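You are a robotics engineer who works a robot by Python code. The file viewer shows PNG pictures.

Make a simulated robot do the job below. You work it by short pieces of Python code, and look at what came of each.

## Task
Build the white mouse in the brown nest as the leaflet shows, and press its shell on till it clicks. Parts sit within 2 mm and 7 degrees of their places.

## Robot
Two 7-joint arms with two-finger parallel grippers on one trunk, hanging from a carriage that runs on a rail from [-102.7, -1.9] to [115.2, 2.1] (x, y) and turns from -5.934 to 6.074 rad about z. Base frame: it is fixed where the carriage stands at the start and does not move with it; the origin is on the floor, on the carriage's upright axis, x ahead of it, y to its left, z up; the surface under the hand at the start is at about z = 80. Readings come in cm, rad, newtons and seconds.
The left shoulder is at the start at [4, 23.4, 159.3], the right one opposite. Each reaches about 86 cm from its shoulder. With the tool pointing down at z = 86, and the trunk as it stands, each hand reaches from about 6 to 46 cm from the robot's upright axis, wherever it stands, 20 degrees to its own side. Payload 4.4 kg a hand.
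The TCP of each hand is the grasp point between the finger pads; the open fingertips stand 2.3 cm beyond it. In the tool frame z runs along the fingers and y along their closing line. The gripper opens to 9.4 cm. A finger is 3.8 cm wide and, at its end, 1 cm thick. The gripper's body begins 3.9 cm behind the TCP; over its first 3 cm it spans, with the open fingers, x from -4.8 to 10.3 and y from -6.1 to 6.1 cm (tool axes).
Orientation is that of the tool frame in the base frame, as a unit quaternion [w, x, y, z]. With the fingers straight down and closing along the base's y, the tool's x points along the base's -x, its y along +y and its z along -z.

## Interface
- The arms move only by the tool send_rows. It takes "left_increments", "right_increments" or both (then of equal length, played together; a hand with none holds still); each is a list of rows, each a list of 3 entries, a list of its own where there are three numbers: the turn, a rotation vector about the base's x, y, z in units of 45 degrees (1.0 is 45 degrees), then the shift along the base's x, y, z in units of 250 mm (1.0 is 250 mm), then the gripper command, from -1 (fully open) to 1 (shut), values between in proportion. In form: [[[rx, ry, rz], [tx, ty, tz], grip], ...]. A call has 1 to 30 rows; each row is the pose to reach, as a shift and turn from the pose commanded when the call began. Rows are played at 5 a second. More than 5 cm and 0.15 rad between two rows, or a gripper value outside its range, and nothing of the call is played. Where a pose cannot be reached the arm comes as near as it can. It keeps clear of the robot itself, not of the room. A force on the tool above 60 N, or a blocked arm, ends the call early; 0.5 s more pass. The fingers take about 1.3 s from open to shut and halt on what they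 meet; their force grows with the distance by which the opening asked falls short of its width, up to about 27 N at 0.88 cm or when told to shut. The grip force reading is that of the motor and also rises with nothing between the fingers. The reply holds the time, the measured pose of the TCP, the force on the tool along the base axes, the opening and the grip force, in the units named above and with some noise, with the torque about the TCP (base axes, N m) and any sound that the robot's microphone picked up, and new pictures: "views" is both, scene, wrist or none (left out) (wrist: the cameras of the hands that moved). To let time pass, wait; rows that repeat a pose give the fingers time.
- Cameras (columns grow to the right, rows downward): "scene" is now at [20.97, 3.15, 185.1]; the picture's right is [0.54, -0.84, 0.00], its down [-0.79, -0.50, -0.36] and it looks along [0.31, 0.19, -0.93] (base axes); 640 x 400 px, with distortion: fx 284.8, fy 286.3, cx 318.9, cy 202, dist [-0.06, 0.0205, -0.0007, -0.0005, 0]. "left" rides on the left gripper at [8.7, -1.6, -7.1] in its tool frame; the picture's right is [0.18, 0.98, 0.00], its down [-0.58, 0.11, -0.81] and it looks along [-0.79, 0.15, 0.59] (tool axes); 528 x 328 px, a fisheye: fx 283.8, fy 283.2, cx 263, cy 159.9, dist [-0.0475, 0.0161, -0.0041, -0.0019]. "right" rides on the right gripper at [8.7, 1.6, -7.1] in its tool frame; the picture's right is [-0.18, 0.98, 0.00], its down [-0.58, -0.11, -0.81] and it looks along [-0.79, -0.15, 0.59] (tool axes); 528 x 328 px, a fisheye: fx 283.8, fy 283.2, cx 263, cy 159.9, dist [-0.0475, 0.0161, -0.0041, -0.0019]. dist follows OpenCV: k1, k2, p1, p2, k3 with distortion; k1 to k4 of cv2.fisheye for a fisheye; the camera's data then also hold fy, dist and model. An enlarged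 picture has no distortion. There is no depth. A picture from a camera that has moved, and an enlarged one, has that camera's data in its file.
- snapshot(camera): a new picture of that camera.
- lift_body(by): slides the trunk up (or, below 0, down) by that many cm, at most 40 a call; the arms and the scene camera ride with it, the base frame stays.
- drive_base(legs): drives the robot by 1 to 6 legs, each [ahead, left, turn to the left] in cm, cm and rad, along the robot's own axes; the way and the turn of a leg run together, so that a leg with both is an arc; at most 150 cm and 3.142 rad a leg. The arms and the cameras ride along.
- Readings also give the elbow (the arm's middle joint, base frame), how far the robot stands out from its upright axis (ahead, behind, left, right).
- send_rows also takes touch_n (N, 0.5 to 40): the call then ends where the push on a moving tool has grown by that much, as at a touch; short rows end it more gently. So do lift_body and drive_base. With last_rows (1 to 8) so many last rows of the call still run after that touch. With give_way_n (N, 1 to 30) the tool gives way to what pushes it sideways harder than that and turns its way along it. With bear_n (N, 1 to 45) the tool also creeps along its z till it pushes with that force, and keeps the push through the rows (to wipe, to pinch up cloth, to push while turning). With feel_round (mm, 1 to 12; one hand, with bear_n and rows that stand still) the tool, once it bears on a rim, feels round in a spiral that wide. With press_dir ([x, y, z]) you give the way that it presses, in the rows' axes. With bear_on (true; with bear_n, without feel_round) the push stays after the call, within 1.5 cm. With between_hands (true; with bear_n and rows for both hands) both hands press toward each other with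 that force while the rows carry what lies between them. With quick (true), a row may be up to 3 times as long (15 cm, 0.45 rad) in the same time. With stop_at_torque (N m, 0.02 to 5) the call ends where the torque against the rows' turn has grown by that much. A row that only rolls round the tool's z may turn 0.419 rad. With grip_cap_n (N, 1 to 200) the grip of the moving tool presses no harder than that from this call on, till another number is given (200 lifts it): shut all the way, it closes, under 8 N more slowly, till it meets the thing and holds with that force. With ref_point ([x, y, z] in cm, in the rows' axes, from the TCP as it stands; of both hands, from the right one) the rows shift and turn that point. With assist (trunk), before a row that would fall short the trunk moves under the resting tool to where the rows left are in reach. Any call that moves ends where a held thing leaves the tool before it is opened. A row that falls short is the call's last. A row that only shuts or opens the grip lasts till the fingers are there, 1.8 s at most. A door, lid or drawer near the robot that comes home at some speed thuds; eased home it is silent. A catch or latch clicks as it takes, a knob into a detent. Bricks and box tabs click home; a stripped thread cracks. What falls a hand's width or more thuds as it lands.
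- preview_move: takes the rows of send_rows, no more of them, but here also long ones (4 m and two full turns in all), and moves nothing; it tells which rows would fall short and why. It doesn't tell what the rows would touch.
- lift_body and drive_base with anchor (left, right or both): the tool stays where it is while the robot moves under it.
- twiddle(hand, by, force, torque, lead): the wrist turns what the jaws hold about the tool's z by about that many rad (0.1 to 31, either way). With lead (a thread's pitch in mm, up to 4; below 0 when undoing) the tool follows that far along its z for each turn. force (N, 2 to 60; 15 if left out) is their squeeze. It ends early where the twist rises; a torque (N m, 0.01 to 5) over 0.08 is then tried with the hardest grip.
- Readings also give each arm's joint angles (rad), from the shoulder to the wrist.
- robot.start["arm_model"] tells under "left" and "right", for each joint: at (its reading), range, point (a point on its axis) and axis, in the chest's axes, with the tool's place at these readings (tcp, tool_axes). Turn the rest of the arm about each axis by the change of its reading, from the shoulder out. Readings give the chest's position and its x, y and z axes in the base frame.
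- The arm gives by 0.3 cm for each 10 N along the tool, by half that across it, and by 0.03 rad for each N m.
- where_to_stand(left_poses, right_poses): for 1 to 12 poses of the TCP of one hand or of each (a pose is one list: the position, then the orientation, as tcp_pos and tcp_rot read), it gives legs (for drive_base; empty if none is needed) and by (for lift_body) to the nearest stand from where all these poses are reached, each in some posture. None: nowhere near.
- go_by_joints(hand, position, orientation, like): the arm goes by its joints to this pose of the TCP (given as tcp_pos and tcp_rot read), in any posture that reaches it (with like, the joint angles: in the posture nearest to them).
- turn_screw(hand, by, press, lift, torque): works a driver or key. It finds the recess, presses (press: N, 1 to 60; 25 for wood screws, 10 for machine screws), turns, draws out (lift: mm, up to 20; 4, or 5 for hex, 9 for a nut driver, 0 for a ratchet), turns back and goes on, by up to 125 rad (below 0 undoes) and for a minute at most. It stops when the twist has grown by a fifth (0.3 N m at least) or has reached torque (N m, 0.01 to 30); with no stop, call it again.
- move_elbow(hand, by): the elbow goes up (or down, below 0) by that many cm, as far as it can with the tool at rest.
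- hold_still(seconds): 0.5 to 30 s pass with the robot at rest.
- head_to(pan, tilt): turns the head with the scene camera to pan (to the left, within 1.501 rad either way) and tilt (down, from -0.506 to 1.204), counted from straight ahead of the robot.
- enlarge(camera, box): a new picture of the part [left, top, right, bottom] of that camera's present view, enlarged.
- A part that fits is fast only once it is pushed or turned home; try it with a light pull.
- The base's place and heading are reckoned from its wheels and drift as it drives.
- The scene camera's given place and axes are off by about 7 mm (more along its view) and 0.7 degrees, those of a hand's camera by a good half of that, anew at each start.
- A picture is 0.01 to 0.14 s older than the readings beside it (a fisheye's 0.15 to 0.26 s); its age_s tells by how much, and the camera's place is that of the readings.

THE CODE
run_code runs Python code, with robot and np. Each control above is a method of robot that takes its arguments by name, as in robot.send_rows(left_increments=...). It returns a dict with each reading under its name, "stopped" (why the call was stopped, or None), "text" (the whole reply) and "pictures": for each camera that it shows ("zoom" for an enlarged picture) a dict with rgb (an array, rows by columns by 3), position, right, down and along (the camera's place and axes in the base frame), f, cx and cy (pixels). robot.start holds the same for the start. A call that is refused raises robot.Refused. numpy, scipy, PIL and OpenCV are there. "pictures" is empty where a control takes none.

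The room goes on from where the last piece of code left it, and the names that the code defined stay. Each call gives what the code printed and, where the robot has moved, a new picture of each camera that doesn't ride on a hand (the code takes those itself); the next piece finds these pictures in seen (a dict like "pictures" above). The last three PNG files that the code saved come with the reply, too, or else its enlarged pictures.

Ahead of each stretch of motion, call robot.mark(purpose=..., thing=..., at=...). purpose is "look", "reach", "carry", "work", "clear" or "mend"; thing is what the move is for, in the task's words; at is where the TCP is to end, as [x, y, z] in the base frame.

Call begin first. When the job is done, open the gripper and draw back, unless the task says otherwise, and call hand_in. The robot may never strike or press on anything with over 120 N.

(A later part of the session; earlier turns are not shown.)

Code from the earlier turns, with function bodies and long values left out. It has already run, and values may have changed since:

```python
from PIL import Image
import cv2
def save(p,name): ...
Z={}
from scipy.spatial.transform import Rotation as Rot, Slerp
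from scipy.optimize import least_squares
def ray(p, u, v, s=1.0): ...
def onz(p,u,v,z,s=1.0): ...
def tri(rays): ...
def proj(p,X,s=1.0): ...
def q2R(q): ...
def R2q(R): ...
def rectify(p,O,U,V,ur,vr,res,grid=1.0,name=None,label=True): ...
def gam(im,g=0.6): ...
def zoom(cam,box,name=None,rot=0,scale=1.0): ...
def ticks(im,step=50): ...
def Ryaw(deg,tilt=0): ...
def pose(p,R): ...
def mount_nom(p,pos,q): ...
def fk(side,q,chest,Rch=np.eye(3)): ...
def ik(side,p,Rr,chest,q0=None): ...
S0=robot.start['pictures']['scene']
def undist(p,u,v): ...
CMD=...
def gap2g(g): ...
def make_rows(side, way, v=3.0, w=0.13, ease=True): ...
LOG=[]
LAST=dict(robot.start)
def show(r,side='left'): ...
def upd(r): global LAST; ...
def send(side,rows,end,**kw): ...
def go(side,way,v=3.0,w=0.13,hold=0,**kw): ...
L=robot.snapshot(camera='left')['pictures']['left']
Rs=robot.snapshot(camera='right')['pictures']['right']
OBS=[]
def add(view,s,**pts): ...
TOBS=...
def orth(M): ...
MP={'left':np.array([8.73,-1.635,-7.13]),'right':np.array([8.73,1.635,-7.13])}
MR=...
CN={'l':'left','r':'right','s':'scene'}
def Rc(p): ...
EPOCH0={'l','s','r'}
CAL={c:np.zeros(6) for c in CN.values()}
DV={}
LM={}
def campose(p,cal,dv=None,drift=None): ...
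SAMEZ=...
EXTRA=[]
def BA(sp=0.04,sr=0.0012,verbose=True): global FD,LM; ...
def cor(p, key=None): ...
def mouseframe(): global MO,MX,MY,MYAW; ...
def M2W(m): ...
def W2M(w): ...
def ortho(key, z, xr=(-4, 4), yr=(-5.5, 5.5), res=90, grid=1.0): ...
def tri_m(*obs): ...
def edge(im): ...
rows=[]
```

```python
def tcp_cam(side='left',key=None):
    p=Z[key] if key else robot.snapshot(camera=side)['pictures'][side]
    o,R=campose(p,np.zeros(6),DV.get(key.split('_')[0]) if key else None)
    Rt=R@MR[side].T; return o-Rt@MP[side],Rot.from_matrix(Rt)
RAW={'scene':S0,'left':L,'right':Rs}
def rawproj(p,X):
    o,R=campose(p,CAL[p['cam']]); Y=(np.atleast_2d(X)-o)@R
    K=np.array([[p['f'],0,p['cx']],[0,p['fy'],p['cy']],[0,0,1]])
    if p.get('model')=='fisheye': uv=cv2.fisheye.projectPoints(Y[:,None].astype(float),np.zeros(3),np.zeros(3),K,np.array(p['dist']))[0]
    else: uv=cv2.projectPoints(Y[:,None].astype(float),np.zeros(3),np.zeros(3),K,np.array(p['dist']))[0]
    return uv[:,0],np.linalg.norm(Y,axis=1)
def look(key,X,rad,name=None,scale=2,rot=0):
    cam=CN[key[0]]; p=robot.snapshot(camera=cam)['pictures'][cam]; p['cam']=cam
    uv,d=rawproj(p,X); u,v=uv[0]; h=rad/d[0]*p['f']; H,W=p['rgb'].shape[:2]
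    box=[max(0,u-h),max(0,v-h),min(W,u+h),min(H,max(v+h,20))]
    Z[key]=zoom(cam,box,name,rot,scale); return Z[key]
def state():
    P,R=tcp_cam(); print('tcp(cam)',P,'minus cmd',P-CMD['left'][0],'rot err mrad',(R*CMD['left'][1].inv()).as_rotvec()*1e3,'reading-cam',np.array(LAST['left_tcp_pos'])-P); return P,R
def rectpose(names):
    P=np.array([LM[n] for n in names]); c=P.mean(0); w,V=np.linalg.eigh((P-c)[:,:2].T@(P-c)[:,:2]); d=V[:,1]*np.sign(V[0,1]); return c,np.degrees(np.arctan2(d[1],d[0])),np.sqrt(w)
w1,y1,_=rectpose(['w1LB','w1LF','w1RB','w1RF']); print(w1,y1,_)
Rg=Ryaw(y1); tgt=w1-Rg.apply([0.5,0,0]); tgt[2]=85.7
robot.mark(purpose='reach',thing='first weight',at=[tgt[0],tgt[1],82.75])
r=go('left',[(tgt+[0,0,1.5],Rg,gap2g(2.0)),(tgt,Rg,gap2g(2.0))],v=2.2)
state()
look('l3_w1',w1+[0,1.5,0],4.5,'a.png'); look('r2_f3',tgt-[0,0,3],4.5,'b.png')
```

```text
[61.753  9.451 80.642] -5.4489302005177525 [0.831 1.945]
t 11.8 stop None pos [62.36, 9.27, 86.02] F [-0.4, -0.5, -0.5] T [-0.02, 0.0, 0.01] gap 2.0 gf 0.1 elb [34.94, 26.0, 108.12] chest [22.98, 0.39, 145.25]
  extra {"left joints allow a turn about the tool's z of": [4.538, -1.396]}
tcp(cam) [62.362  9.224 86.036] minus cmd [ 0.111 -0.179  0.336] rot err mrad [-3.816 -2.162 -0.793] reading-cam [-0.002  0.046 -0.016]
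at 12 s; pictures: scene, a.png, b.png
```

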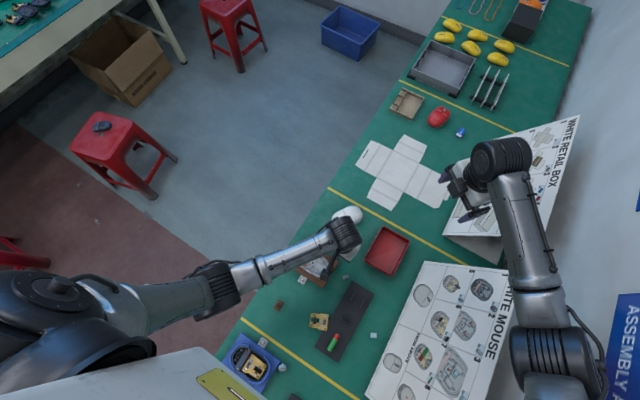

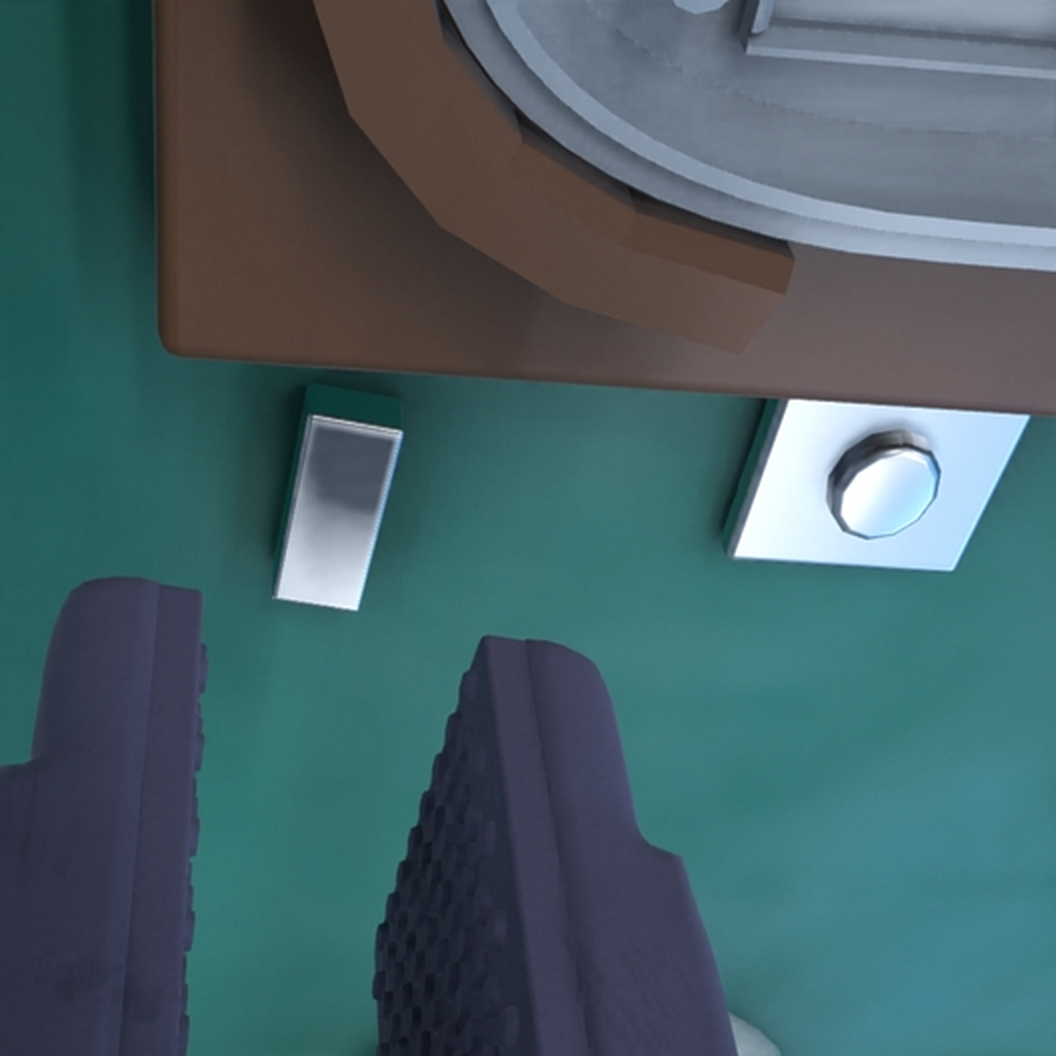

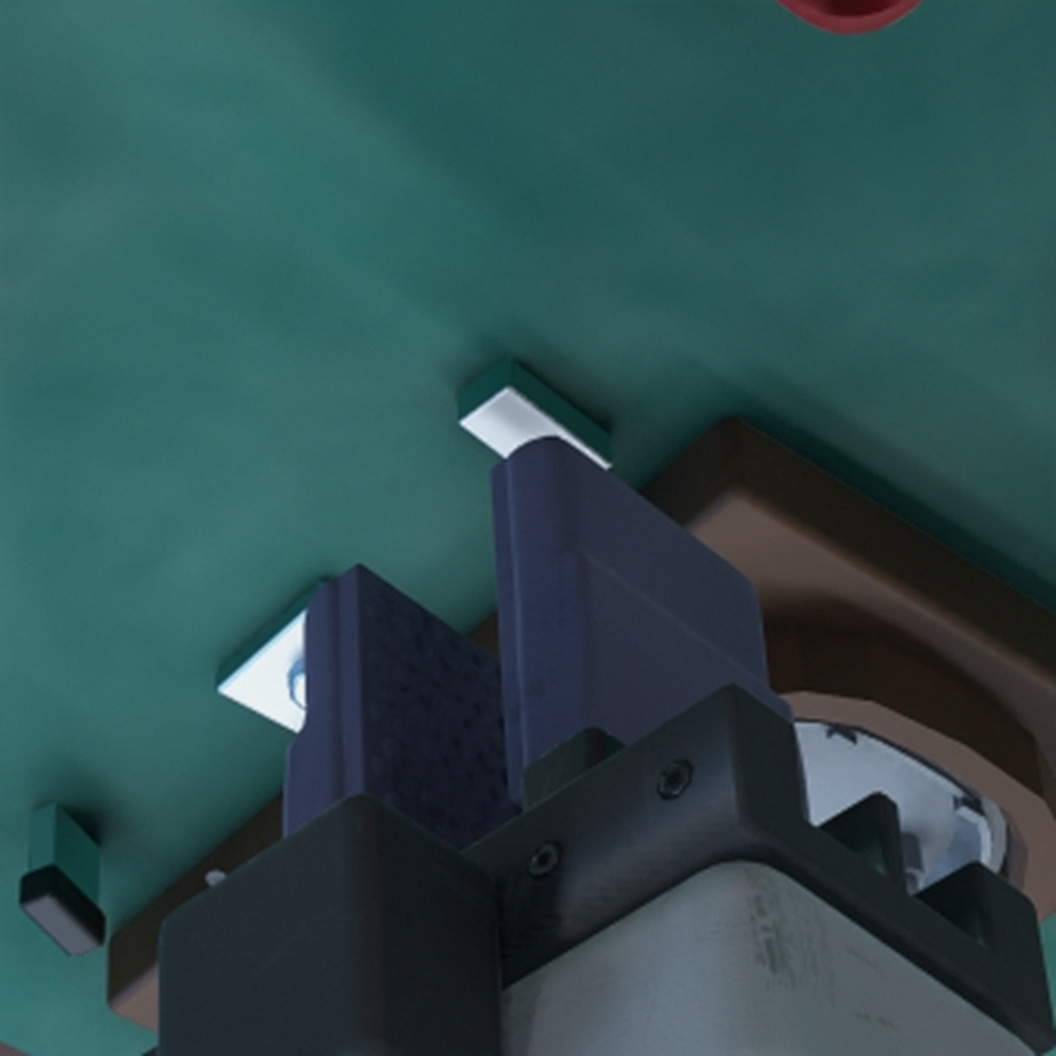

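```python
TOBS=[t+(9.44 if t[0][0]=='l' else 9.41,) for t in TOBS]
TOBS+=[('l3_w1',(1,-1),202/2-.25,590/2-.25,2.0),('l3_w1',(1,1),482/2-.25,635/2-.25,2.0)]
XOBS=[('r2_f3','l3_w1',(-1,1),360/2-.25,563/2-.25,2.0),('r2_f3','l3_w1',(-1,-1),491/2-.25,468/2-.25,2.0)]
add('l3_w1',2,w1RF=(307,415),w1RB=(404,430),w1LB=(358,610),w1LF=(273,598),tLF=(731,557),tLB=(954,571),nFL=(740,354))
add('r2_f3',2,w1LF=(509,387),w1LB=(460,422),tLB=(219,689),dong=(62,924))
def BA(sp=0.04,sr=0.0012,verbose=True):
    global LM,FD
    names=sorted({o[1] for o in OBS}); st=sorted({o[0].split('_')[0] for o in OBS}); cams=['left','right','scene']
    X0=np.array([LM[n] if n in LM else tri([ray(cor(o[0]),o[2],o[3]) for o in OBS if o[1]==n])[0] for n in names])
    views=sorted({o[0] for o in OBS}); idx={v:(np.array([names.index(o[1]) for o in OBS if o[0]==v]),np.array([o[2:] for o in OBS if o[0]==v])) for v in views}
    def unpack(x): return x[:18].reshape(3,6),x[18:21],x[21:24],x[24:24+6*len(st)].reshape(-1,6),x[24+6*len(st):].reshape(-1,3)
    def f(x,det=False):
        cal,dr,fd,dv,X=unpack(x); res=[];D={}
        def cp(v):
            s=v.split('_')[0]; return campose(Z[v],cal[cams.index(CN[s[0]])],dv[st.index(s)],dr if s in EPOCH0 else None)
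        def px(p,Y): return np.stack([p['cx']+p['f']*Y[...,0]/Y[...,2],p['cy']+p['f']*Y[...,1]/Y[...,2]],-1)
        def fc(sx,sy,g): return np.array([sx*(1.9+fd[0]),sy*(g/2+0.04+fd[1]),2.3+fd[2]])
        for v in views:
            p=Z[v]; o,R=cp(v); Y=(X[idx[v][0]]-o)@R; e=px(p,Y)-idx[v][1]
            sig=np.hypot(0.55,0.008*p['f']/Y[:,2:3]); res.append((e/sig).ravel()); D[v]=e
        for v,(sx,sy),u,w,g in TOBS:
            c=CN[v[0]];p=Z[v];k=cal[cams.index(c)]; o=MP[c]+MR[c]@k[:3]; R=MR[c]@Rot.from_rotvec(k[3:]).as_matrix()
            Y=(fc(sx,sy,g)-o)@R; e=px(p,Y)-[u,w]; res.append(e/(0.02*p['f']/Y[2])); D['T'+v+str((sx,sy))]=e[None]
        for v,lv,(sx,sy),u,w,g in XOBS:
            o,R=campose(Z[lv],np.zeros(6),dv[st.index(lv.split('_')[0])]); Rt=R@MR['left'].T; W=o+Rt@(fc(sx,sy,g)-MP['left'])
            o,R=cp(v); e=px(Z[v],(W-o)@R)-[u,w]; res.append(e/1.0); D['X'+v+str((sx,sy))]=e[None]
        for g in SAMEZ:
            z=X[[names.index(n) for n in g if n in names],2]; res.append((z-z.mean())/0.012)
        res+= [(cal/np.array([[.3,.3,.5,.006,.006,.006]]*2+[[.6,.6,1,.012,.012,.012]])).ravel(),dr/np.array([.2,.1,.003]),fd/np.array([.04,.04,.02]),(dv/np.array([sp]*3+[sr]*3)).ravel()]
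        return D if det else np.concatenate(res)
    x0=np.r_[np.concatenate([CAL[c] for c in cams]),DV['drift'],FD,np.concatenate([DV.get(s,np.zeros(6)) for s in st]),X0.ravel()]
    s=least_squares(f,x0,loss='soft_l1',f_scale=2,x_scale='jac',max_nfev=30,ftol=1e-5)
    cal,dr,FD,dv,X=unpack(s.x); sd=np.sqrt(np.diag(np.linalg.inv(s.jac.T@s.jac)))
    for i,c in enumerate(cams): CAL[c]=cal[i]
    DV.update(dict(zip(st,dv))); DV['drift']=dr; LM=dict(zip(names,X)); mouseframe()
    if verbose:
        print('cost',round(s.cost,1),len(s.fun),'drift',dr,'fd',FD)
        for i,c in enumerate(cams): print(c,cal[i,:3],cal[i,3:]*1e3,'sd',sd[6*i:6*i+3],sd[6*i+3:6*i+6]*1e3)
        print('; '.join('%s %s %s'%(k,np.round(DV[k][:3],2),np.round(DV[k][3:]*1e3,1)) for k in st))
        D=f(s.x,True); print({v:round(float(np.sqrt((e**2).mean())),1) for v,e in D.items()})
        for v in views:
            for j,e in zip(idx[v][0],D[v]):
                if np.linalg.norm(e)>3: print('  out',v,names[j],e)
        print('sd lm',sd[-3:],'MO',MO,MYAW)
BA()
w1,y1,_=rectpose(['w1LB','w1LF','w1RB','w1RF']); print(w1,y1,_)
def vert(key,u,v,s,X):
    # z at which the pixel's ray passes nearest the vertical through X
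    o,d=ray(cor(key),u,v,s); t=((X[:2]-o[:2])@d[:2])/(d[:2]@d[:2]); P=o+t*d; return P[2],np.linalg.norm(P[:2]-X[:2])
print('table',vert('l3_w1',310,383,2,LM['w1RF']),vert('l3_w1',403,397,2,LM['w1RB']),vert('r2_f3',510,357,2,LM['w1LF']))
print('nest edge',onz(cor('l3_w1'),200,357,81.55,2),onz(cor('l3_w1'),600,385,81.55,2))
```

```text
cost 137.8 438 drift [ 0.135 -0.066  0.   ] fd [-0.038  0.038 -0.002]
left [-0.005  0.039  0.408] [2.614 2.479 2.007] sd [0.03  0.033 0.035] [2.043 2.052 1.874]
right [ 0.078 -0.142  0.857] [ 7.194 -6.479  4.36 ] sd [0.025 0.03  0.043] [1.472 1.488 1.611]
scene [-0.109  0.593  0.299] [ 12.041 -16.136  -5.794] sd [0.315 0.29  0.139] [3.085 3.276 1.986]
l [ 0.   -0.   -0.02] [ 1.   0.4 -0.3]; l3 [0.01 0.01 0.01] [-0.4 -0.3  0.4]; r [ 0.01 -0.01  0.04] [ 0.1 -0.2  0.5]; r2 [-0.02  0.   -0.03] [ 0.   0.1 -0.5]; s [-0.01 -0.    0.01] [-0.1  0.2  0.1]; s2 [ 0.    0.   -0.01] [ 0.2 -0.3 -0. ]
{'l3_w1': 0.5, 'l_base': 0.5, 'l_nest': 1.0, 'r2_f3': 1.2, 'r2_nest': 0.4, 'r_nest': 0.6, 's2_nest': 0.7, 's_nest': 0.4, 'Tl_t1(1, -1)': 1.7, 'Tl_t2(1, 1)': 2.7, 'Tl_t2(-1, 1)': 2.0, 'Tl_f1(-1, -1)': 3.6, 'Tr_t1(1, -1)': 0.8, 'Tr_t1(-1, -1)': 1.2, 'Tr_t2(1, 1)': 1.4, 'Tl3_w1(1, -1)': 0.8, 'Tl3_w1(1, 1)': 0.4, 'Xr2_f3(-1, 1)': 0.9, 'Xr2_f3(-1, -1)': 0.5}
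sd lm [0.043 0.042 0.052] MO [55.    14.51  81.792] 1.1473074088660629
[61.76   9.487 80.592] -5.243579398137064 [0.849 1.958]
table (np.float64(80.0383311178834), np.float64(0.012168505614975034)) (np.float64(80.02509658920631), np.float64(0.03270275736698002)) (np.float64(80.04132790229505), np.float64(0.00455841408363205))
nest edge [59.811  8.18  81.55 ] [59.745 11.443 81.55 ]
at 12 s; pictures: none, as the robot has not moved
```

```python
def sync(side='left'):
    # take the measured pose as the origin of the next relative rows
    P,R=tcp_cam(side); CMD[side][0]=P; CMD[side][1]=R
TZ=80.03
Rg=Ryaw(y1); tgt=w1-Rg.apply([0.35,0,0]); tgt[2]=82.78
sync()
r=go('left',[(tgt,Rg,gap2g(1.6))],v=1.0,hold=1)
P,R=state(); print('weight in tool',R.inv().apply(w1-P))
look('l4_w1',w1,3,'a.png',1.5)
```

```text
t 13.2 stop None pos [62.11, 9.47, 82.56] F [-0.4, 0.9, -0.1] T [0.04, 0.01, -0.01] gap 1.63 gf 0.1 elb [35.3, 25.08, 108.41] chest [22.98, 0.39, 145.25]
  extra {"left joints allow a turn about the tool's z of": [4.538, -1.396]}
tcp(cam) [62.112  9.496 82.763] minus cmd [ 0.003  0.041 -0.017] rot err mrad [ 2.83   3.366 -3.92 ] reading-cam [-0.002 -0.026 -0.203]
weight in tool [ 0.342 -0.048  2.172]
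at 13 s; pictures: scene, a.png
```

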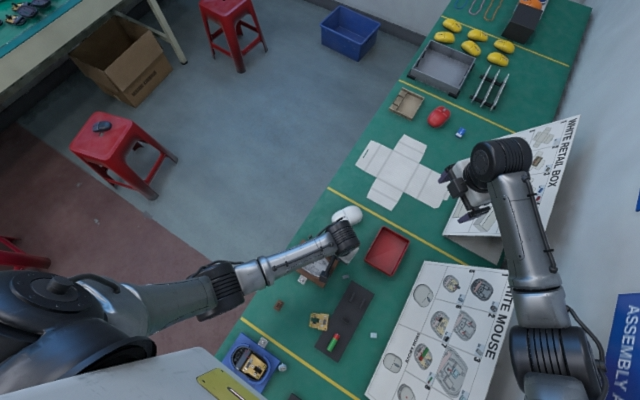

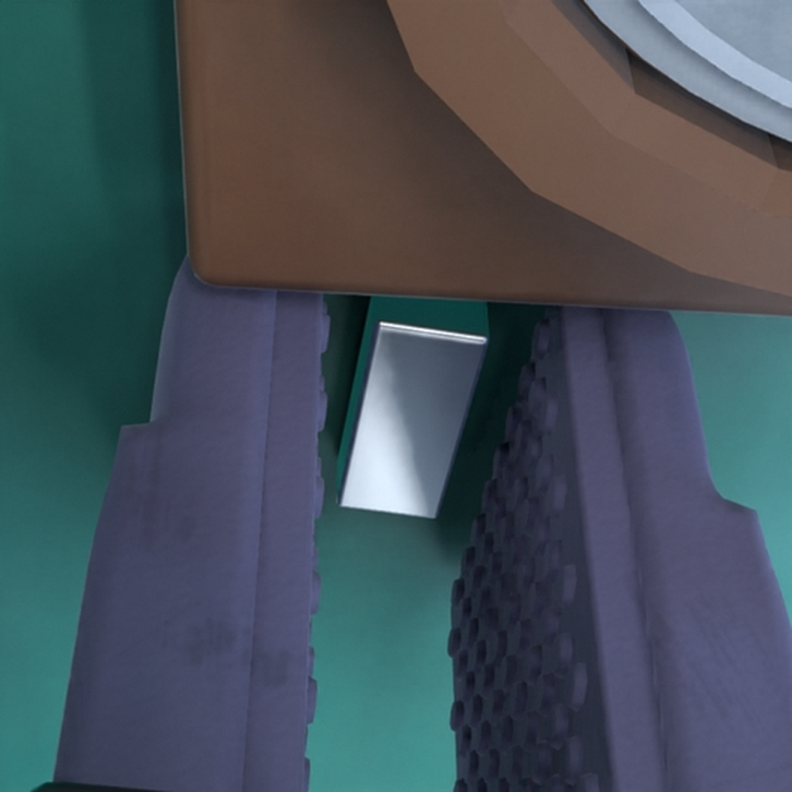

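```python
add('l4_w1',1.5,w1RF=(379,322),w1RB=(488,337),w1LB=(435,519),w1LF=(340,506))
print(proj(cor('l4_w1'),[LM[k] for k in ('w1RF','w1RB','w1LB','w1LF')],1.5))
def grip(g,side='left',**kw):
    return send(side,[[[0,0,0],[0,0,0],float(g)]],[CMD[side][0],CMD[side][1],g],**kw)
sync()
tgt=CMD['left'][0]+[0,-0.02,-0.1]
rows,end=make_rows('left',[(tgt,CMD['left'][1],gap2g(1.6))]); rows+=[[rows[-1][0],rows[-1][1],1.0]]; end[2]=1.0
r=send('left',rows,end,grip_cap_n=10)
P,R=state(); print('weight in tool',R.inv().apply(w1-P))
look('l5_w1',w1,3,'a.png',1.5)
```

```text
[[364.889 325.802]
 [474.556 339.475]
 [424.17  517.015]
 [330.075 505.638]]
t 14.2 stop None pos [62.05, 9.46, 82.34] F [0.4, 0.3, 0.0] T [-0.04, 0.03, -0.03] gap 0.85 gf 12.6 elb [35.3, 25.08, 108.41] chest [22.98, 0.39, 145.25]
  extra {"left joints allow a turn about the tool's z of": [4.538, -1.396]}
tcp(cam) [62.108  9.446 82.399] minus cmd [-0.004 -0.03  -0.264] rot err mrad [1.247 0.523 0.17 ] reading-cam [-0.058  0.014 -0.059]
weight in tool [0.343 0.001 1.809]
at 14 s; pictures: scene, a.png
```

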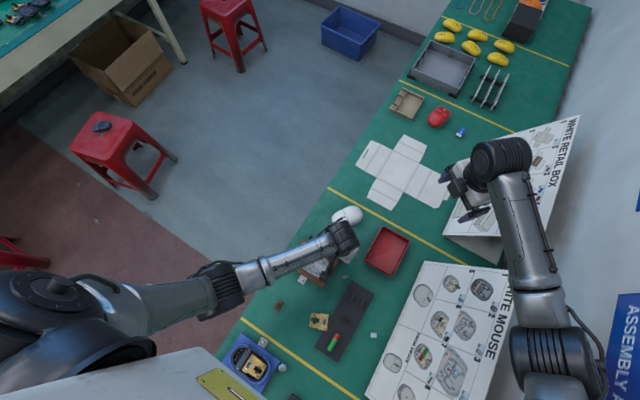

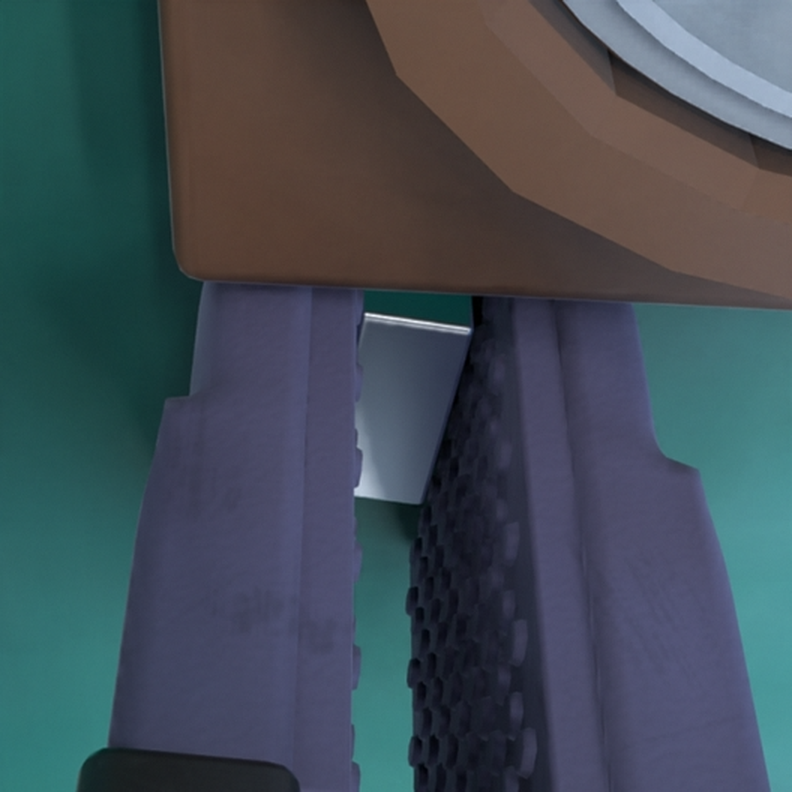

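```python
def resect(key,s=1,sp=0.1,sr=0.0015,store=True,PT=None,**pts):
    PT=PT or LM; p=Z[key]; cam=CN[key[0]]
    X=np.array([PT[k] for k in pts]); uv=(np.array(list(pts.values()))+0.5)/s-0.5
    def f(x):
        o,R=campose(p,CAL[cam],x); Y=(X-o)@R
        e=np.stack([p['cx']+p['f']*Y[:,0]/Y[:,2],p['cy']+p['f']*Y[:,1]/Y[:,2]],1)-uv
        return np.r_[(e/np.hypot(0.55,0.008*p['f']/Y[:,2:3])).ravel(),x[:3]/sp,x[3:]/sr]
    so=least_squares(f,np.zeros(6),x_scale=[1,1,1,.01,.01,.01]); sd=np.sqrt(np.diag(np.linalg.inv(so.jac.T@so.jac)))
    if store: DV[key.split('_')[0]]=so.x
    print(key,'dv',so.x[:3],so.x[3:]*1e3,'sd',sd[:3],'res',np.round(so.fun[:-6],1))
    return tcp_cam(cam,key) if cam!='scene' else None
# extra landmarks: corners of the nest wall's top
zt=LM['nFL'][2]
LM['nv1']=onz(cor('l3_w1'),348,109,zt,2); LM['nv2']=onz(cor('l3_w1'),438,225,zt,2); LM['nv3']=onz(cor('l3_w1'),569,304,zt,2)
print(resect('l4_w1',1.5,w1RF=(379,322),w1RB=(488,337),w1LB=(435,519),w1LF=(340,506),nv1=(415,71),nv2=(531,190),nv3=(692,271))[0])
print(resect('l5_w1',1.5,w1RF=(364,312),w1RB=(473,327),w1LB=(421,505),nv1=(398,75),nv2=(514,190),nv3=(674,270))[0])
print(tcp_cam('left','l3_w1')[0])
for l in LOG[-4:]:
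    print(l['left_joint angles'],l['left_tcp_pos'],fk('left',l['left_joint angles'],np.array(l['chest position']),np.array(l['chest axes']).T)[0])
print(LOG[-1]['text'])
```

```text
l4_w1 dv [ 0.05  -0.086 -0.035] [-0.314  0.161 -0.382] sd [0.018 0.014 0.031] res [-1.3  1.9 -0.5  0.9  0.3 -1.9  0.8 -0.6  0.5 -1.5 -0.4  0.5  0.4  0.6]
[62.161  9.404 82.726]
l5_w1 dv [0.006 0.003 0.103] [-0.373 -0.296 -0.558] sd [0.02  0.014 0.033] res [-0.7  2.2 -0.6  0.9  0.2 -2.3  0.5 -1.7 -0.3  0.8  0.7  0.2]
[62.116  9.442 82.505]
[62.372  9.234 86.047]
[0.133, 0.244, -0.445, 1.672, 0.279, -1.684, 0.461] [64.44, 17.99, 93.87] [64.373 17.799 93.802]
[0.14, 0.101, -0.586, 1.405, 0.164, -1.464, 0.464] [62.36, 9.27, 86.02] [62.313  9.238 85.94 ]
[0.152, 0.084, -0.592, 1.279, 0.155, -1.365, 0.452] [62.11, 9.47, 82.56] [62.122  9.439 82.64 ]
[0.152, 0.082, -0.592, 1.271, 0.154, -1.36, 0.452] [62.05, 9.46, 82.34] [62.042  9.422 82.422]
time: 14.2
left_tcp_pos: [62.05, 9.46, 82.34]
left_tcp_rot: [-0.002, 0.048, 0.999, 0.001]
left_ft_force: [0.4, 0.3, 0.0]
left_wrist_torque: [-0.04, 0.03, -0.03]
left_finger_gap: 0.85
left_gripper_force: 12.6
left_joint angles: [0.152, 0.082, -0.592, 1.271, 0.154, -1.36, 0.452]
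left_elbow: [35.3, 25.08, 108.41]
right_tcp_pos: [82.0, -9.08, 111.01]
right_tcp_rot: [-0.001, 0.939, -0.344, -0.002]
right_ft_force: [-0.4, -0.8, 0.0]
right_wrist_torque: [-0.02, -0.03, 0.0]
right_finger_gap: 9.41
right_gripper_force: 0.2
right_joint angles: [0.873, 0.232, -0.878, 1.302, 0.777, -1.768, -1.698]
right_elbow: [56.38, -29.22, 123.13]
left joints allow a turn about the tool's z of: [4.538, -1.396]
trunk travel left (down, up): [-59.0, 18.0]
robot x, y, heading: [22.83, 0.31, -0.002]
stands out: [67.0, 9.4, 32.4, 38.0]
chest position: [22.98, 0.39, 145.25]
chest axes: [[1.0, -0.0015, 0.0], [0.0015, 1.0, 0.0], [0.0, 0.0, 1.0]]
head pan, tilt: [0.565, 1.201]
at 14 s; pictures: none, as the robot has not moved
```

```python
CH=np.array([22.98,0.39,145.25]); RCH=Rot.from_rotvec([0,0,0.0015]).as_matrix()
FKOFF=np.array([0.06,0,0.09]); QS={}
def est(q=None):
    P,R,_=fk('left',q if q is not None else LAST['left_joint angles'],np.array(LAST['chest position']),RCH); return P+FKOFF,Rot.from_matrix(orth(R))
def state():
    P,R=est(); Pc,Rcam=tcp_cam(); print('fk',P,'-cmd',P-CMD['left'][0],'rot mrad',np.round((R*CMD['left'][1].inv()).as_rotvec()*1e3,1),'| cam-fk',Pc-P,np.round((Rcam*R.inv()).as_rotvec()*1e3,1),'read-fk',np.array(LAST['left_tcp_pos'])-P); return P,R
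QS['l3']=LOG[-3]['left_joint angles'];QS['l4']=LOG[-2]['left_joint angles'];QS['l5']=LOG[-1]['left_joint angles']
_look=look
def look(key,*a,**k):
    if key[0]=='l': QS[key.split('_')[0]]=LAST['left_joint angles']
    return _look(key,*a,**k)
P5,R5=tcp_cam('left','l5_w1'); CMD['left'][0]=P5.copy(); state()
hold=R5.inv().apply(w1-P5); print('in hand',hold)
Rp=Ryaw(MYAW-90); tgt=M2W([1.535,-1.705,0])-Rp.apply([hold[0],0,0]); tgt[2]=MO[2]+1.7+2.3
robot.mark(purpose='carry',thing='first weight',at=[tgt[0],tgt[1],MO[2]+3.2])
r=go('left',[(P5+[0.1,0,3.2],R5,1),(P5+[-0.5,0.3,5],Ryaw(-15),1),(tgt+[0,0,1.5],Rp,1),(tgt,Rp,1)],v=1.6,hold=2)
state()
look('l6_n',M2W([0.5,-0.5,0]),4.5,'a.png'); look('r2_6',M2W([0,-1,0.5]),5,'b.png',1.6)
```

```text
fk [62.075  9.539 82.512] -cmd [-0.042  0.097  0.008] rot mrad [ 1.5 -0.1  2.6] | cam-fk [ 0.034 -0.093 -0.113] [-0.3  0.6 -2.4] read-fk [-0.025 -0.079 -0.172]
in hand [0.351 0.004 1.914]
t 17.9 stop None pos [56.7, 12.46, 85.72] F [-0.6, 0.3, -0.2] T [0.01, 0.01, 0.01] gap 0.84 gf 12.0 elb [36.64, 36.62, 111.26] chest [22.98, 0.39, 145.25]
  extra {'left_mean force': [0.08, 0.01, -0.06], 'right_mean force': [-0.02, -0.01, -0.03], "left joints allow a turn about the tool's z of": [3.316, -2.967]}
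fk [56.634 12.516 85.784] -cmd [ 0.058  0.032 -0.009] rot mrad [-0.5 -0.4  5.9] | cam-fk [ 0.05  -0.067 -0.13 ] [ 1.3  0.2 -0.9] read-fk [ 0.066 -0.056 -0.064]
at 18 s; pictures: scene, a.png, b.png
```

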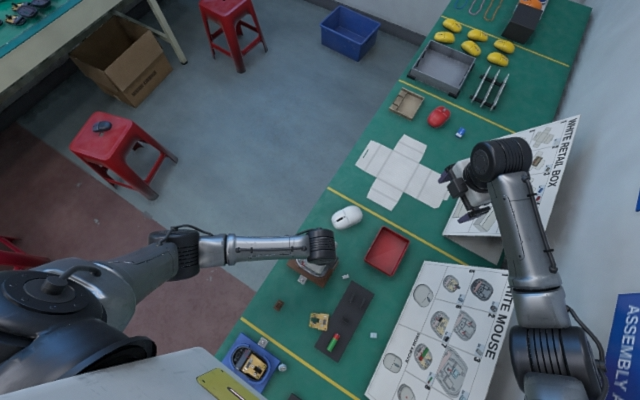

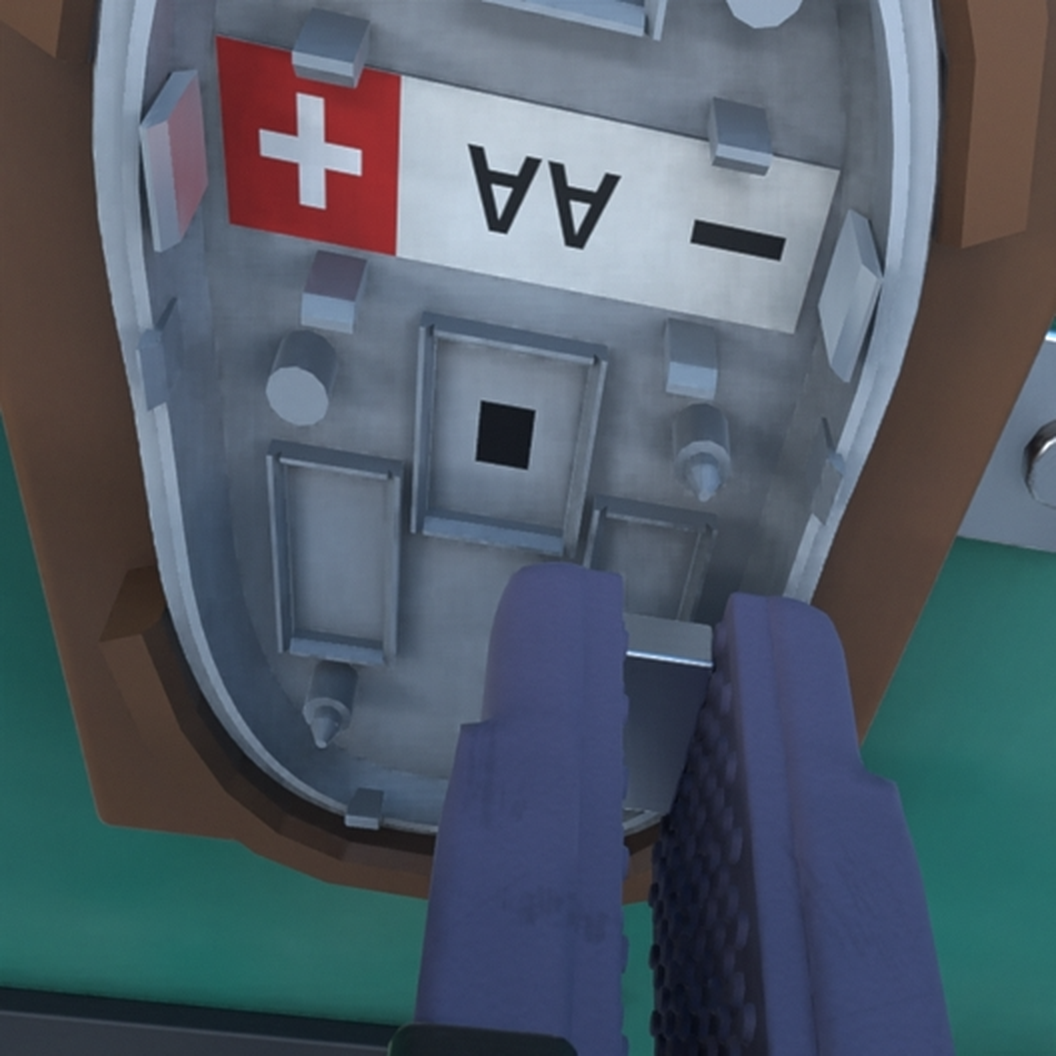

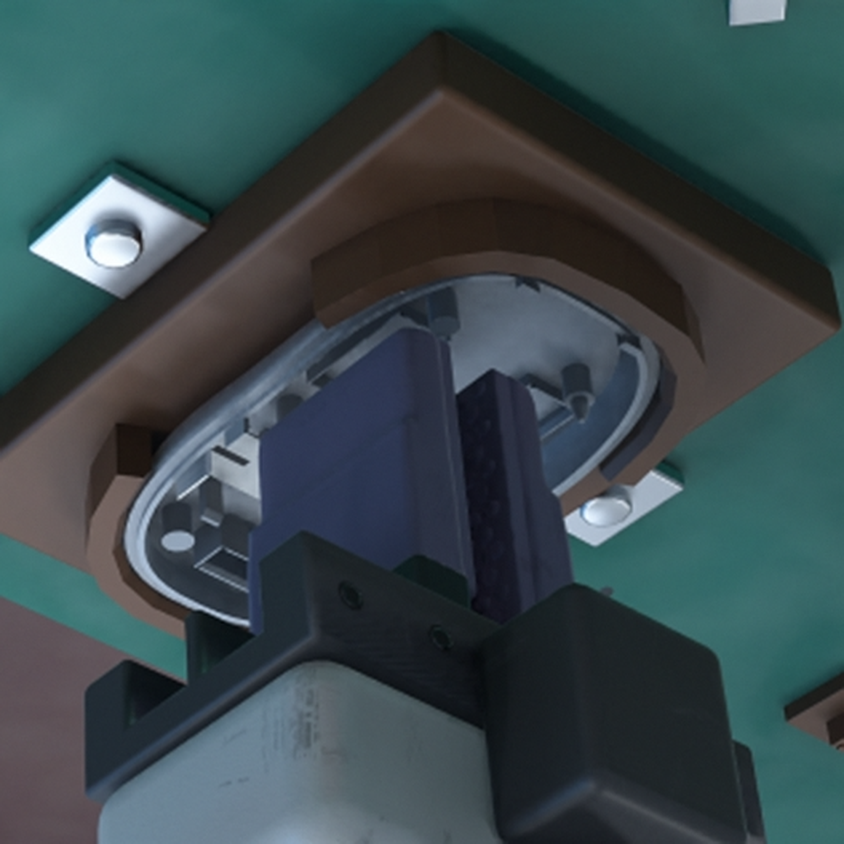

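```python
add('l6_n',2,sBR=(481,400),sBL=(535,405),sFL=(529,469),sFR=(476,461),plus=(311,151),minus=(738,240),rB=(401,75),rF=(395,256),postBR=(297,398),pinFR=(321,744),pinBL=(704,497),nFR=(100,642),nBL=(1027,232))
TOBS+=[('l6_n',(1,-1),622/2-.25,575/2-.25,0.84),('l6_n',(1,1),732/2-.25,593/2-.25,0.84)]
XOBS+=[('r2_6','l6_n',(-1,-1),494.5/1.6-.5,369.5/1.6-.5,0.84)]
add('l3_w1',2,nv1=(348,109),nv2=(438,225),nv3=(569,304)); add('l4_w1',1.5,nv1=(415,71),nv2=(531,190),nv3=(692,271)); SAMEZ[-1]+=['nv1','nv2','nv3']
BA(sp=0.07,sr=0.0012)
P6,R6=tcp_cam('left','l6_n'); print(P6,W2M(P6),(R6*Ryaw(MYAW-90).inv()).as_rotvec()*1e3)
def toolray(key,u,v,s):
    p=Z[key]; k=CAL['left']; o=MP['left']+MR['left']@k[:3]; R=MR['left']@Rot.from_rotvec(k[3:]).as_matrix()
    d=R@np.array([((u+.5)/s-.5-p['cx'])/p['f'],((v+.5)/s-.5-p['cy'])/p['f'],1]); return o,d/np.linalg.norm(d)
def tool_on(key,u,v,s,ax,val):
    o,d=toolray(key,u,v,s); return o+d*(val-o[ax])/d[ax]
print('weight top corners in tool',tool_on('l6_n',712,664,2,2,1.914),tool_on('l6_n',668,813,2,2,1.914),tool_on('l6_n',712,626,2,2,1.914+.56))
print('at grasp',tool_on('l5_w1',473,327,1.5,2,1.914),tool_on('l5_w1',421,505,1.5,2,1.914))
c=cor('l6_n')
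for nm,uv in dict(pRBR=(266,454),pRBL=(403,476),pRFL=(396,665),pRFR=(279,653),lBR=(417,327),lBL=(608,359),lFR=(410,533),pLBR=(594,510),pLBL=(718,529)).items(): print(nm,W2M(onz(c,*uv,MO[2]+0.25,2)))
for n in ('pinFR','pinBL','postBR','postFL','sBR','sFL','plus','minus'): print(n,W2M(LM[n]))
```

```text
cost 159.8 505 drift [ 0.095 -0.068  0.001] fd [-0.046  0.033 -0.002]
left [-0.015  0.035  0.434] [2.906 3.109 2.573] sd [0.027 0.032 0.03 ] [1.989 1.959 1.77 ]
right [ 0.081 -0.139  0.874] [ 7.638 -6.779  4.18 ] sd [0.026 0.03  0.038] [1.622 1.627 1.61 ]
scene [-0.024  0.605  0.261] [ 12.222 -17.155  -5.761] sd [0.321 0.3   0.154] [3.139 3.31  2.026]
l [-0.   -0.01 -0.01] [ 0.7  0.3 -0.2]; l3 [-0.01  0.03 -0.03] [-0.3 -0.   0.7]; l4 [ 0.02 -0.06 -0.06] [-0.2  0.3 -0.2]; l6 [-0.01  0.07  0.09] [-0.2 -0.3 -0.4]; r [ 0.03 -0.02  0.07] [-0.2 -0.3  0.5]; r2 [-0.03 -0.01 -0.04] [ 0.4  0.  -0.4]; s [-0.01 -0.01  0.02] [-0.2  0.1  0.1]; s2 [ 0.01  0.01 -0.03] [ 0.4 -0.1  0. ]
{'l3_w1': 0.5, 'l4_w1': 0.5, 'l6_n': 0.6, 'l_base': 0.5, 'l_nest': 1.0, 'r2_f3': 1.1, 'r2_nest': 0.4, 'r_nest': 0.5, 's2_nest': 0.7, 's_nest': 0.5, 'Tl_t1(1, -1)': 1.3, 'Tl_t2(1, 1)': 3.2, 'Tl_t2(-1, 1)': 2.3, 'Tl_f1(-1, -1)': 3.7, 'Tr_t1(1, -1)': 0.5, 'Tr_t1(-1, -1)': 1.4, 'Tr_t2(1, 1)': 1.7, 'Tl3_w1(1, -1)': 1.0, 'Tl3_w1(1, 1)': 0.2, 'Tl6_n(1, -1)': 0.5, 'Tl6_n(1, 1)': 0.5, 'Xr2_f3(-1, 1)': 0.9, 'Xr2_f3(-1, -1)': 0.5, 'Xr2_6(-1, -1)': 1.3}
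sd lm [0.043 0.043 0.054] MO [54.984 14.535 81.74 ] 1.1636666029974467
[56.676 12.516 85.748] [ 1.651 -2.053  4.008] [ 0.572 -0.408  4.318]
weight top corners in tool [1.336 0.418 1.914] [-0.639  0.417  1.914] [1.325 0.443 2.474]
at grasp [1.359 0.426 1.914] [-0.656  0.43   1.914]
pRBR [-2.181 -0.555  0.25 ]
pRBL [-0.918 -0.543  0.25 ]
pRFL [-0.916 -2.839  0.25 ]
pRFR [-2.168 -2.909  0.25 ]
lBR [-0.848  0.885  0.25 ]
lBL [0.807 0.92  0.25 ]
lFR [-0.829 -1.15   0.25 ]
pLBR [ 0.919 -0.56   0.25 ]
pLBL [ 2.156 -0.539  0.25 ]
pinFR [-1.606 -3.356  1.093]
pinBL [1.79  0.303 1.1  ]
postBR [-1.804  0.286  0.617]
postFL [ 1.596 -3.35   0.616]
sBR [-0.268  0.187 -0.008]
sFL [ 0.252 -0.392  0.009]
plus [-1.729  2.001  0.067]
minus [1.723 1.995 0.059]
at 18 s; pictures: none, as the robot has not moved
```

```python
def rel(d,dR=None,g=None,v=0.5,hold=2,w=0.1,**kw):
    p,R,g0=CMD['left']; return go('left',[(p+np.array(d),(dR*R) if dR is not None else R,g0 if g is None else g)],v=v,w=w,hold=hold,**kw)
def Mv(d): return d[0]*MX+d[1]*MY+np.array([0,0,d[2]])
FKOFF=FKOFF+P6-est()[0]
r=rel(Mv([-0.10,-0.015,-0.75]),Rot.from_rotvec([0,0,-0.004]),v=0.3)
P,R=state(); print(W2M(P),W2M(P+R.apply([0.35,0,2.47])))
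look('l7_n',M2W([0.5,-0.5,0]),3.5,'a.png')
```

```text
t 19.9 stop None pos [56.5, 12.41, 84.95] F [0.5, -0.2, 0.1] T [-0.03, 0.05, 0.0] gap 0.84 gf 12.0 elb [36.71, 36.18, 111.08] chest [22.98, 0.4, 145.25]
  extra {'left_mean force': [-0.07, 1.51, 0.68], 'right_mean force': [-0.22, 0.0, 0.08], "left joints allow a turn about the tool's z of": [3.316, -2.967]}
fk [56.467 12.508 84.998] -cmd [-0.01   0.041 -0.045] rot mrad [ 2.   0.7 10.4] | cam-fk [ 0.003 -0.077 -0.093] [-1.4 -0.8  0.4] read-fk [ 0.033 -0.098 -0.048]
[ 1.441 -2.057  3.257] [ 1.438 -1.701  0.788]
at 20 s; pictures: scene, a.png
```

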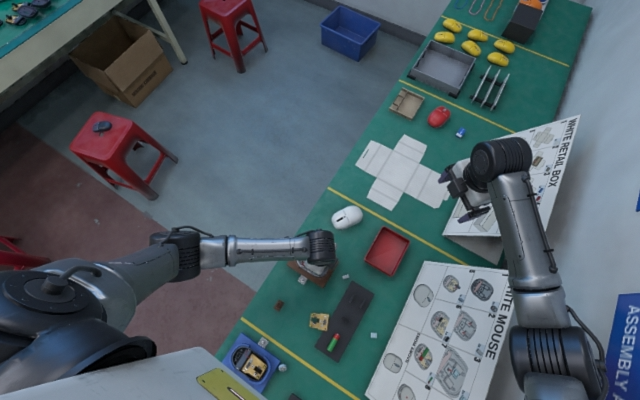

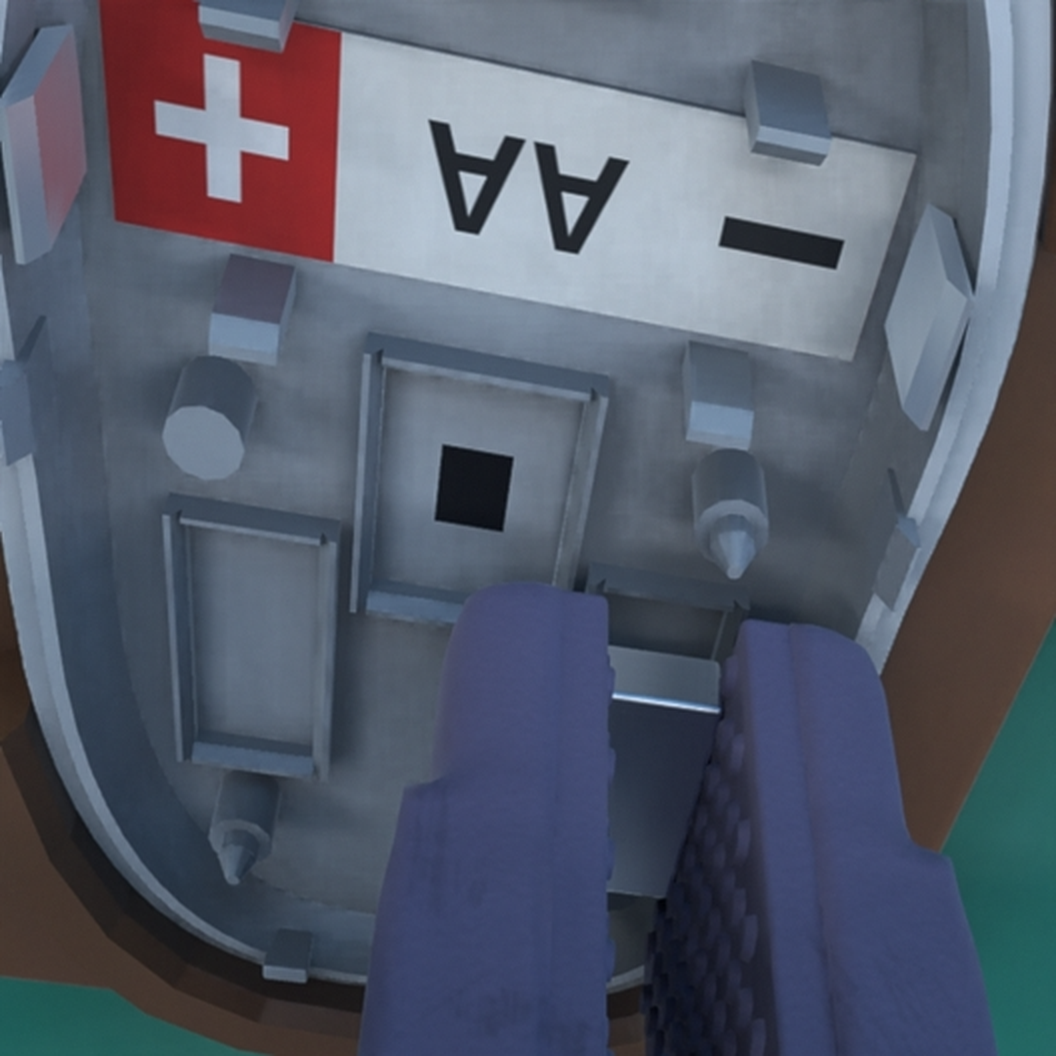

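```python
P,R=resect('l7_n',2,sBR=(443,444),sBL=(513,456),sFL=(503,531),sFR=(436,520),plus=(222,130),minus=(781,243),rB=(341,32),rF=(333,262),postBR=(204,442),pinFR=(234,881),pinBL=(734,574))
print(W2M(P),W2M(P+R.apply([0.35,0,2.47])),(R*Ryaw(MYAW-90).inv()).as_rotvec()*1e3,'fk err',P-est()[0])
print('weight top corners in tool',tool_on('l7_n',720,711,2,2,1.914),tool_on('l7_n',667,898,2,2,1.914),tool_on('l7_n',719,661,2,2,1.914+.56))
```

```text
l7_n dv [0.059 0.107 0.057] [ 0.403 -0.205 -0.521] sd [0.017 0.016 0.02 ] res [-0.8  0.7 -0.   0.5  0.9 -0.4  0.  -0.6  1.  -0.2  1.1  0.4 -1.   0.6 -0.9 -0.4  0.2  0.5 -1.2 -0.6  0.7 -0.6]
[ 1.5   -2.026  3.218] [ 1.499 -1.673  0.748] [ 1.046 -0.284  6.024] fk err [ 0.058  0.032 -0.039]
weight top corners in tool [1.321 0.427 1.914] [-0.655  0.444  1.914] [1.329 0.439 2.474]
at 20 s; pictures: none, as the robot has not moved
```

```python
robot.mark(purpose='clear',thing='first weight',at=(P+[0,0,1.5]).tolist())
p,Rr_,_=CMD['left']; d=Mv([0.03,-0.02,0.0]); g=gap2g(1.4)
rows=[[[0,0,0],(d/25).tolist(),1.0],[[0,0,0],(d/25).tolist(),g],[[0,0,0],(d/25).tolist(),g]]+[[[0,0,0],((d+[0,0,z])/25).tolist(),g] for z in (0.3,0.9,1.5)]
r=send('left',rows,[p+d+[0,0,1.5],Rr_,g]); state()
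look('l8_n',M2W([0.5,-1,0]),3.5,'a.png',1.6)
```

```text
t 21.9 stop None pos [56.46, 12.24, 86.54] F [0.0, 0.6, 0.0] T [0.0, 0.01, 0.01] gap 1.44 gf 0.0 elb [36.53, 36.98, 111.0] chest [22.98, 0.39, 145.25]
  extra {"left joints allow a turn about the tool's z of": [3.316, -2.967]}
fk [56.478 12.381 86.527] -cmd [-0.029 -0.067 -0.016] rot mrad [ 1.1 -0.8  4.2] | cam-fk [ 0.085 -0.089  0.029] [-0.6  0.9 -3.1] read-fk [-0.018 -0.141  0.013]
at 22 s; pictures: scene, a.png
```

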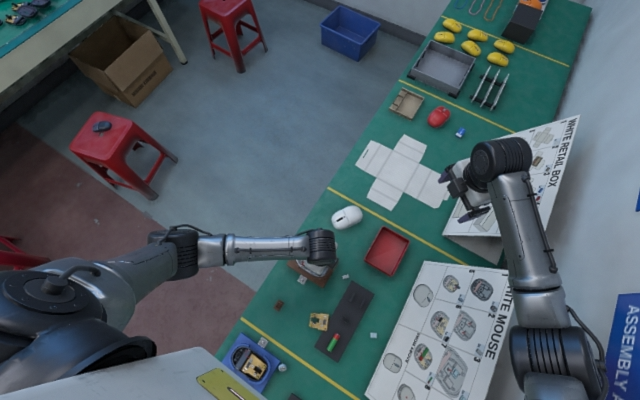

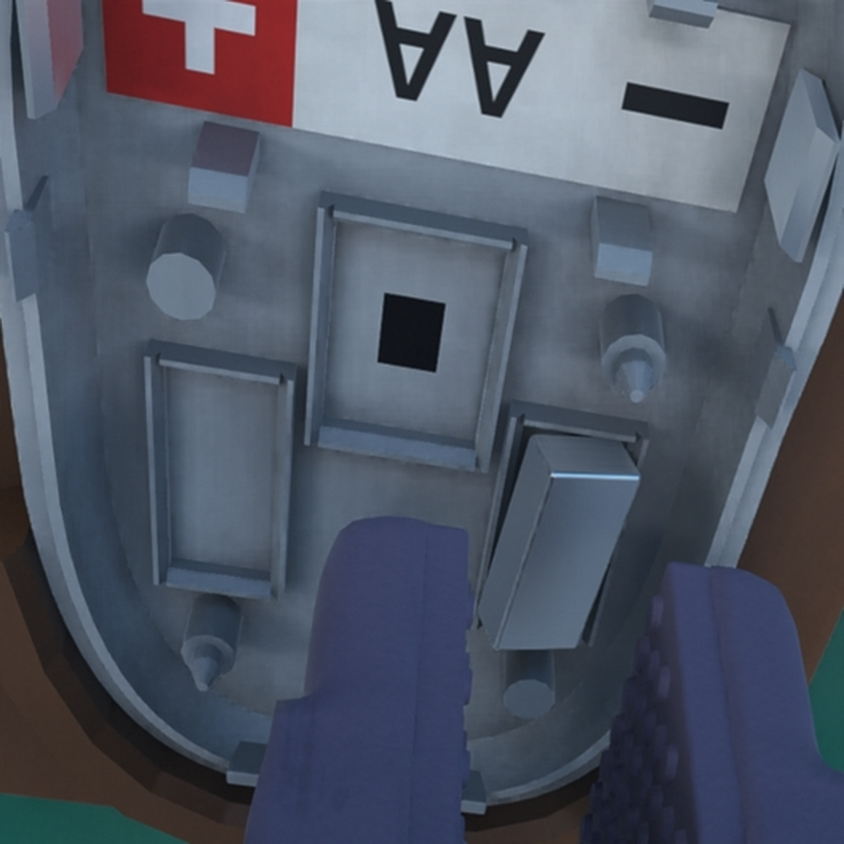

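```python
P,R=resect('l8_n',1.6,sBR=(385,293),sBL=(446,303),sFL=(436,372),sFR=(378,362),minus=(675,106),rF=(292,126),postBR=(181,286),pinFR=(203,687),pinBL=(637,398),postFL=(528,699))
print(W2M(P),'fk err',P-est()[0])
def fitbody(obs,x0,R0_=Rot.identity(),prior=None):
    # obs: (key,scale,local point,(u,v))
    def f(x):
        Rb=Rot.from_rotvec(x[3:])*R0_
        e=[(proj(cor(k),x[:3]+Rb.apply(l),s)[0]-uv)/s for k,s,l,uv in obs]
        if prior is not None: e.append(prior(x[:3],Rb))
        return np.concatenate(e)
    so=least_squares(f,np.r_[x0,0,0,0]); print('res',np.round(so.fun,1)); return so.x[:3],Rot.from_rotvec(so.x[3:])*R0_
RM=Rot.from_euler('z',MYAW,degrees=True)
a,b,h=0.425,0.98,0.28
ob=[('l8_n',1.6,l,uv) for l,uv in [((-a,b,h),(551,476)),((a,b,h),(640,474)),((a,-b,h),(574,648)),((-a,-b,h),(495,648)),((-a,b,-h),(533,436)),((-a,-b,-h),(478,610))]]
pw,Rw=fitbody(ob,M2W([1.54,-1.72,0.4]),RM); print(W2M(pw),(RM.inv()*Rw).as_euler('xyz',degrees=True))
for sx in(-1,1):
    for sy in(-1,1): print(sx,sy,W2M(pw+Rw.apply([sx*a,sy*b,-h])),W2M(pw+Rw.apply([sx*a,sy*b,h])))
look('l8_w',M2W([1.5,-1.7,0.4]),1.7,'a.png',1.6); look('r2_8',M2W([1.5,-1.7,0.4]),3,'b.png',1.6)
```

```text
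l8_n dv [-0.163  0.05  -0.286] [ 0.946  0.652 -0.149] sd [0.019 0.017 0.023] res [-1.   0.4 -0.9  0.5  1.  -0.6  0.3 -0.5  0.9  0.7 -0.7  0.3  0.8  0.4 -1.  -0.1 -0.3 -0.8  0.7 -0.9]
[ 1.366 -2.215  4.52 ] fk err [-0.084 -0.033 -0.266]
res [ 1.  -0.9 -0.5  2.   0.2 -0.6  0.5  0.6 -1.1 -1.  -0.1 -0.1]
[ 1.536 -1.714  0.36 ] [-0.169 19.608 -5.096]
-1 -1 [ 0.958 -2.647  0.242] [ 1.145 -2.662  0.769]
-1 1 [ 1.13  -0.694  0.236] [ 1.317 -0.709  0.764]
1 -1 [ 1.755 -2.718 -0.043] [ 1.943 -2.733  0.484]
1 1 [ 1.927 -0.765 -0.049] [ 2.115 -0.78   0.479]
at 22 s; pictures: a.png, b.png
```

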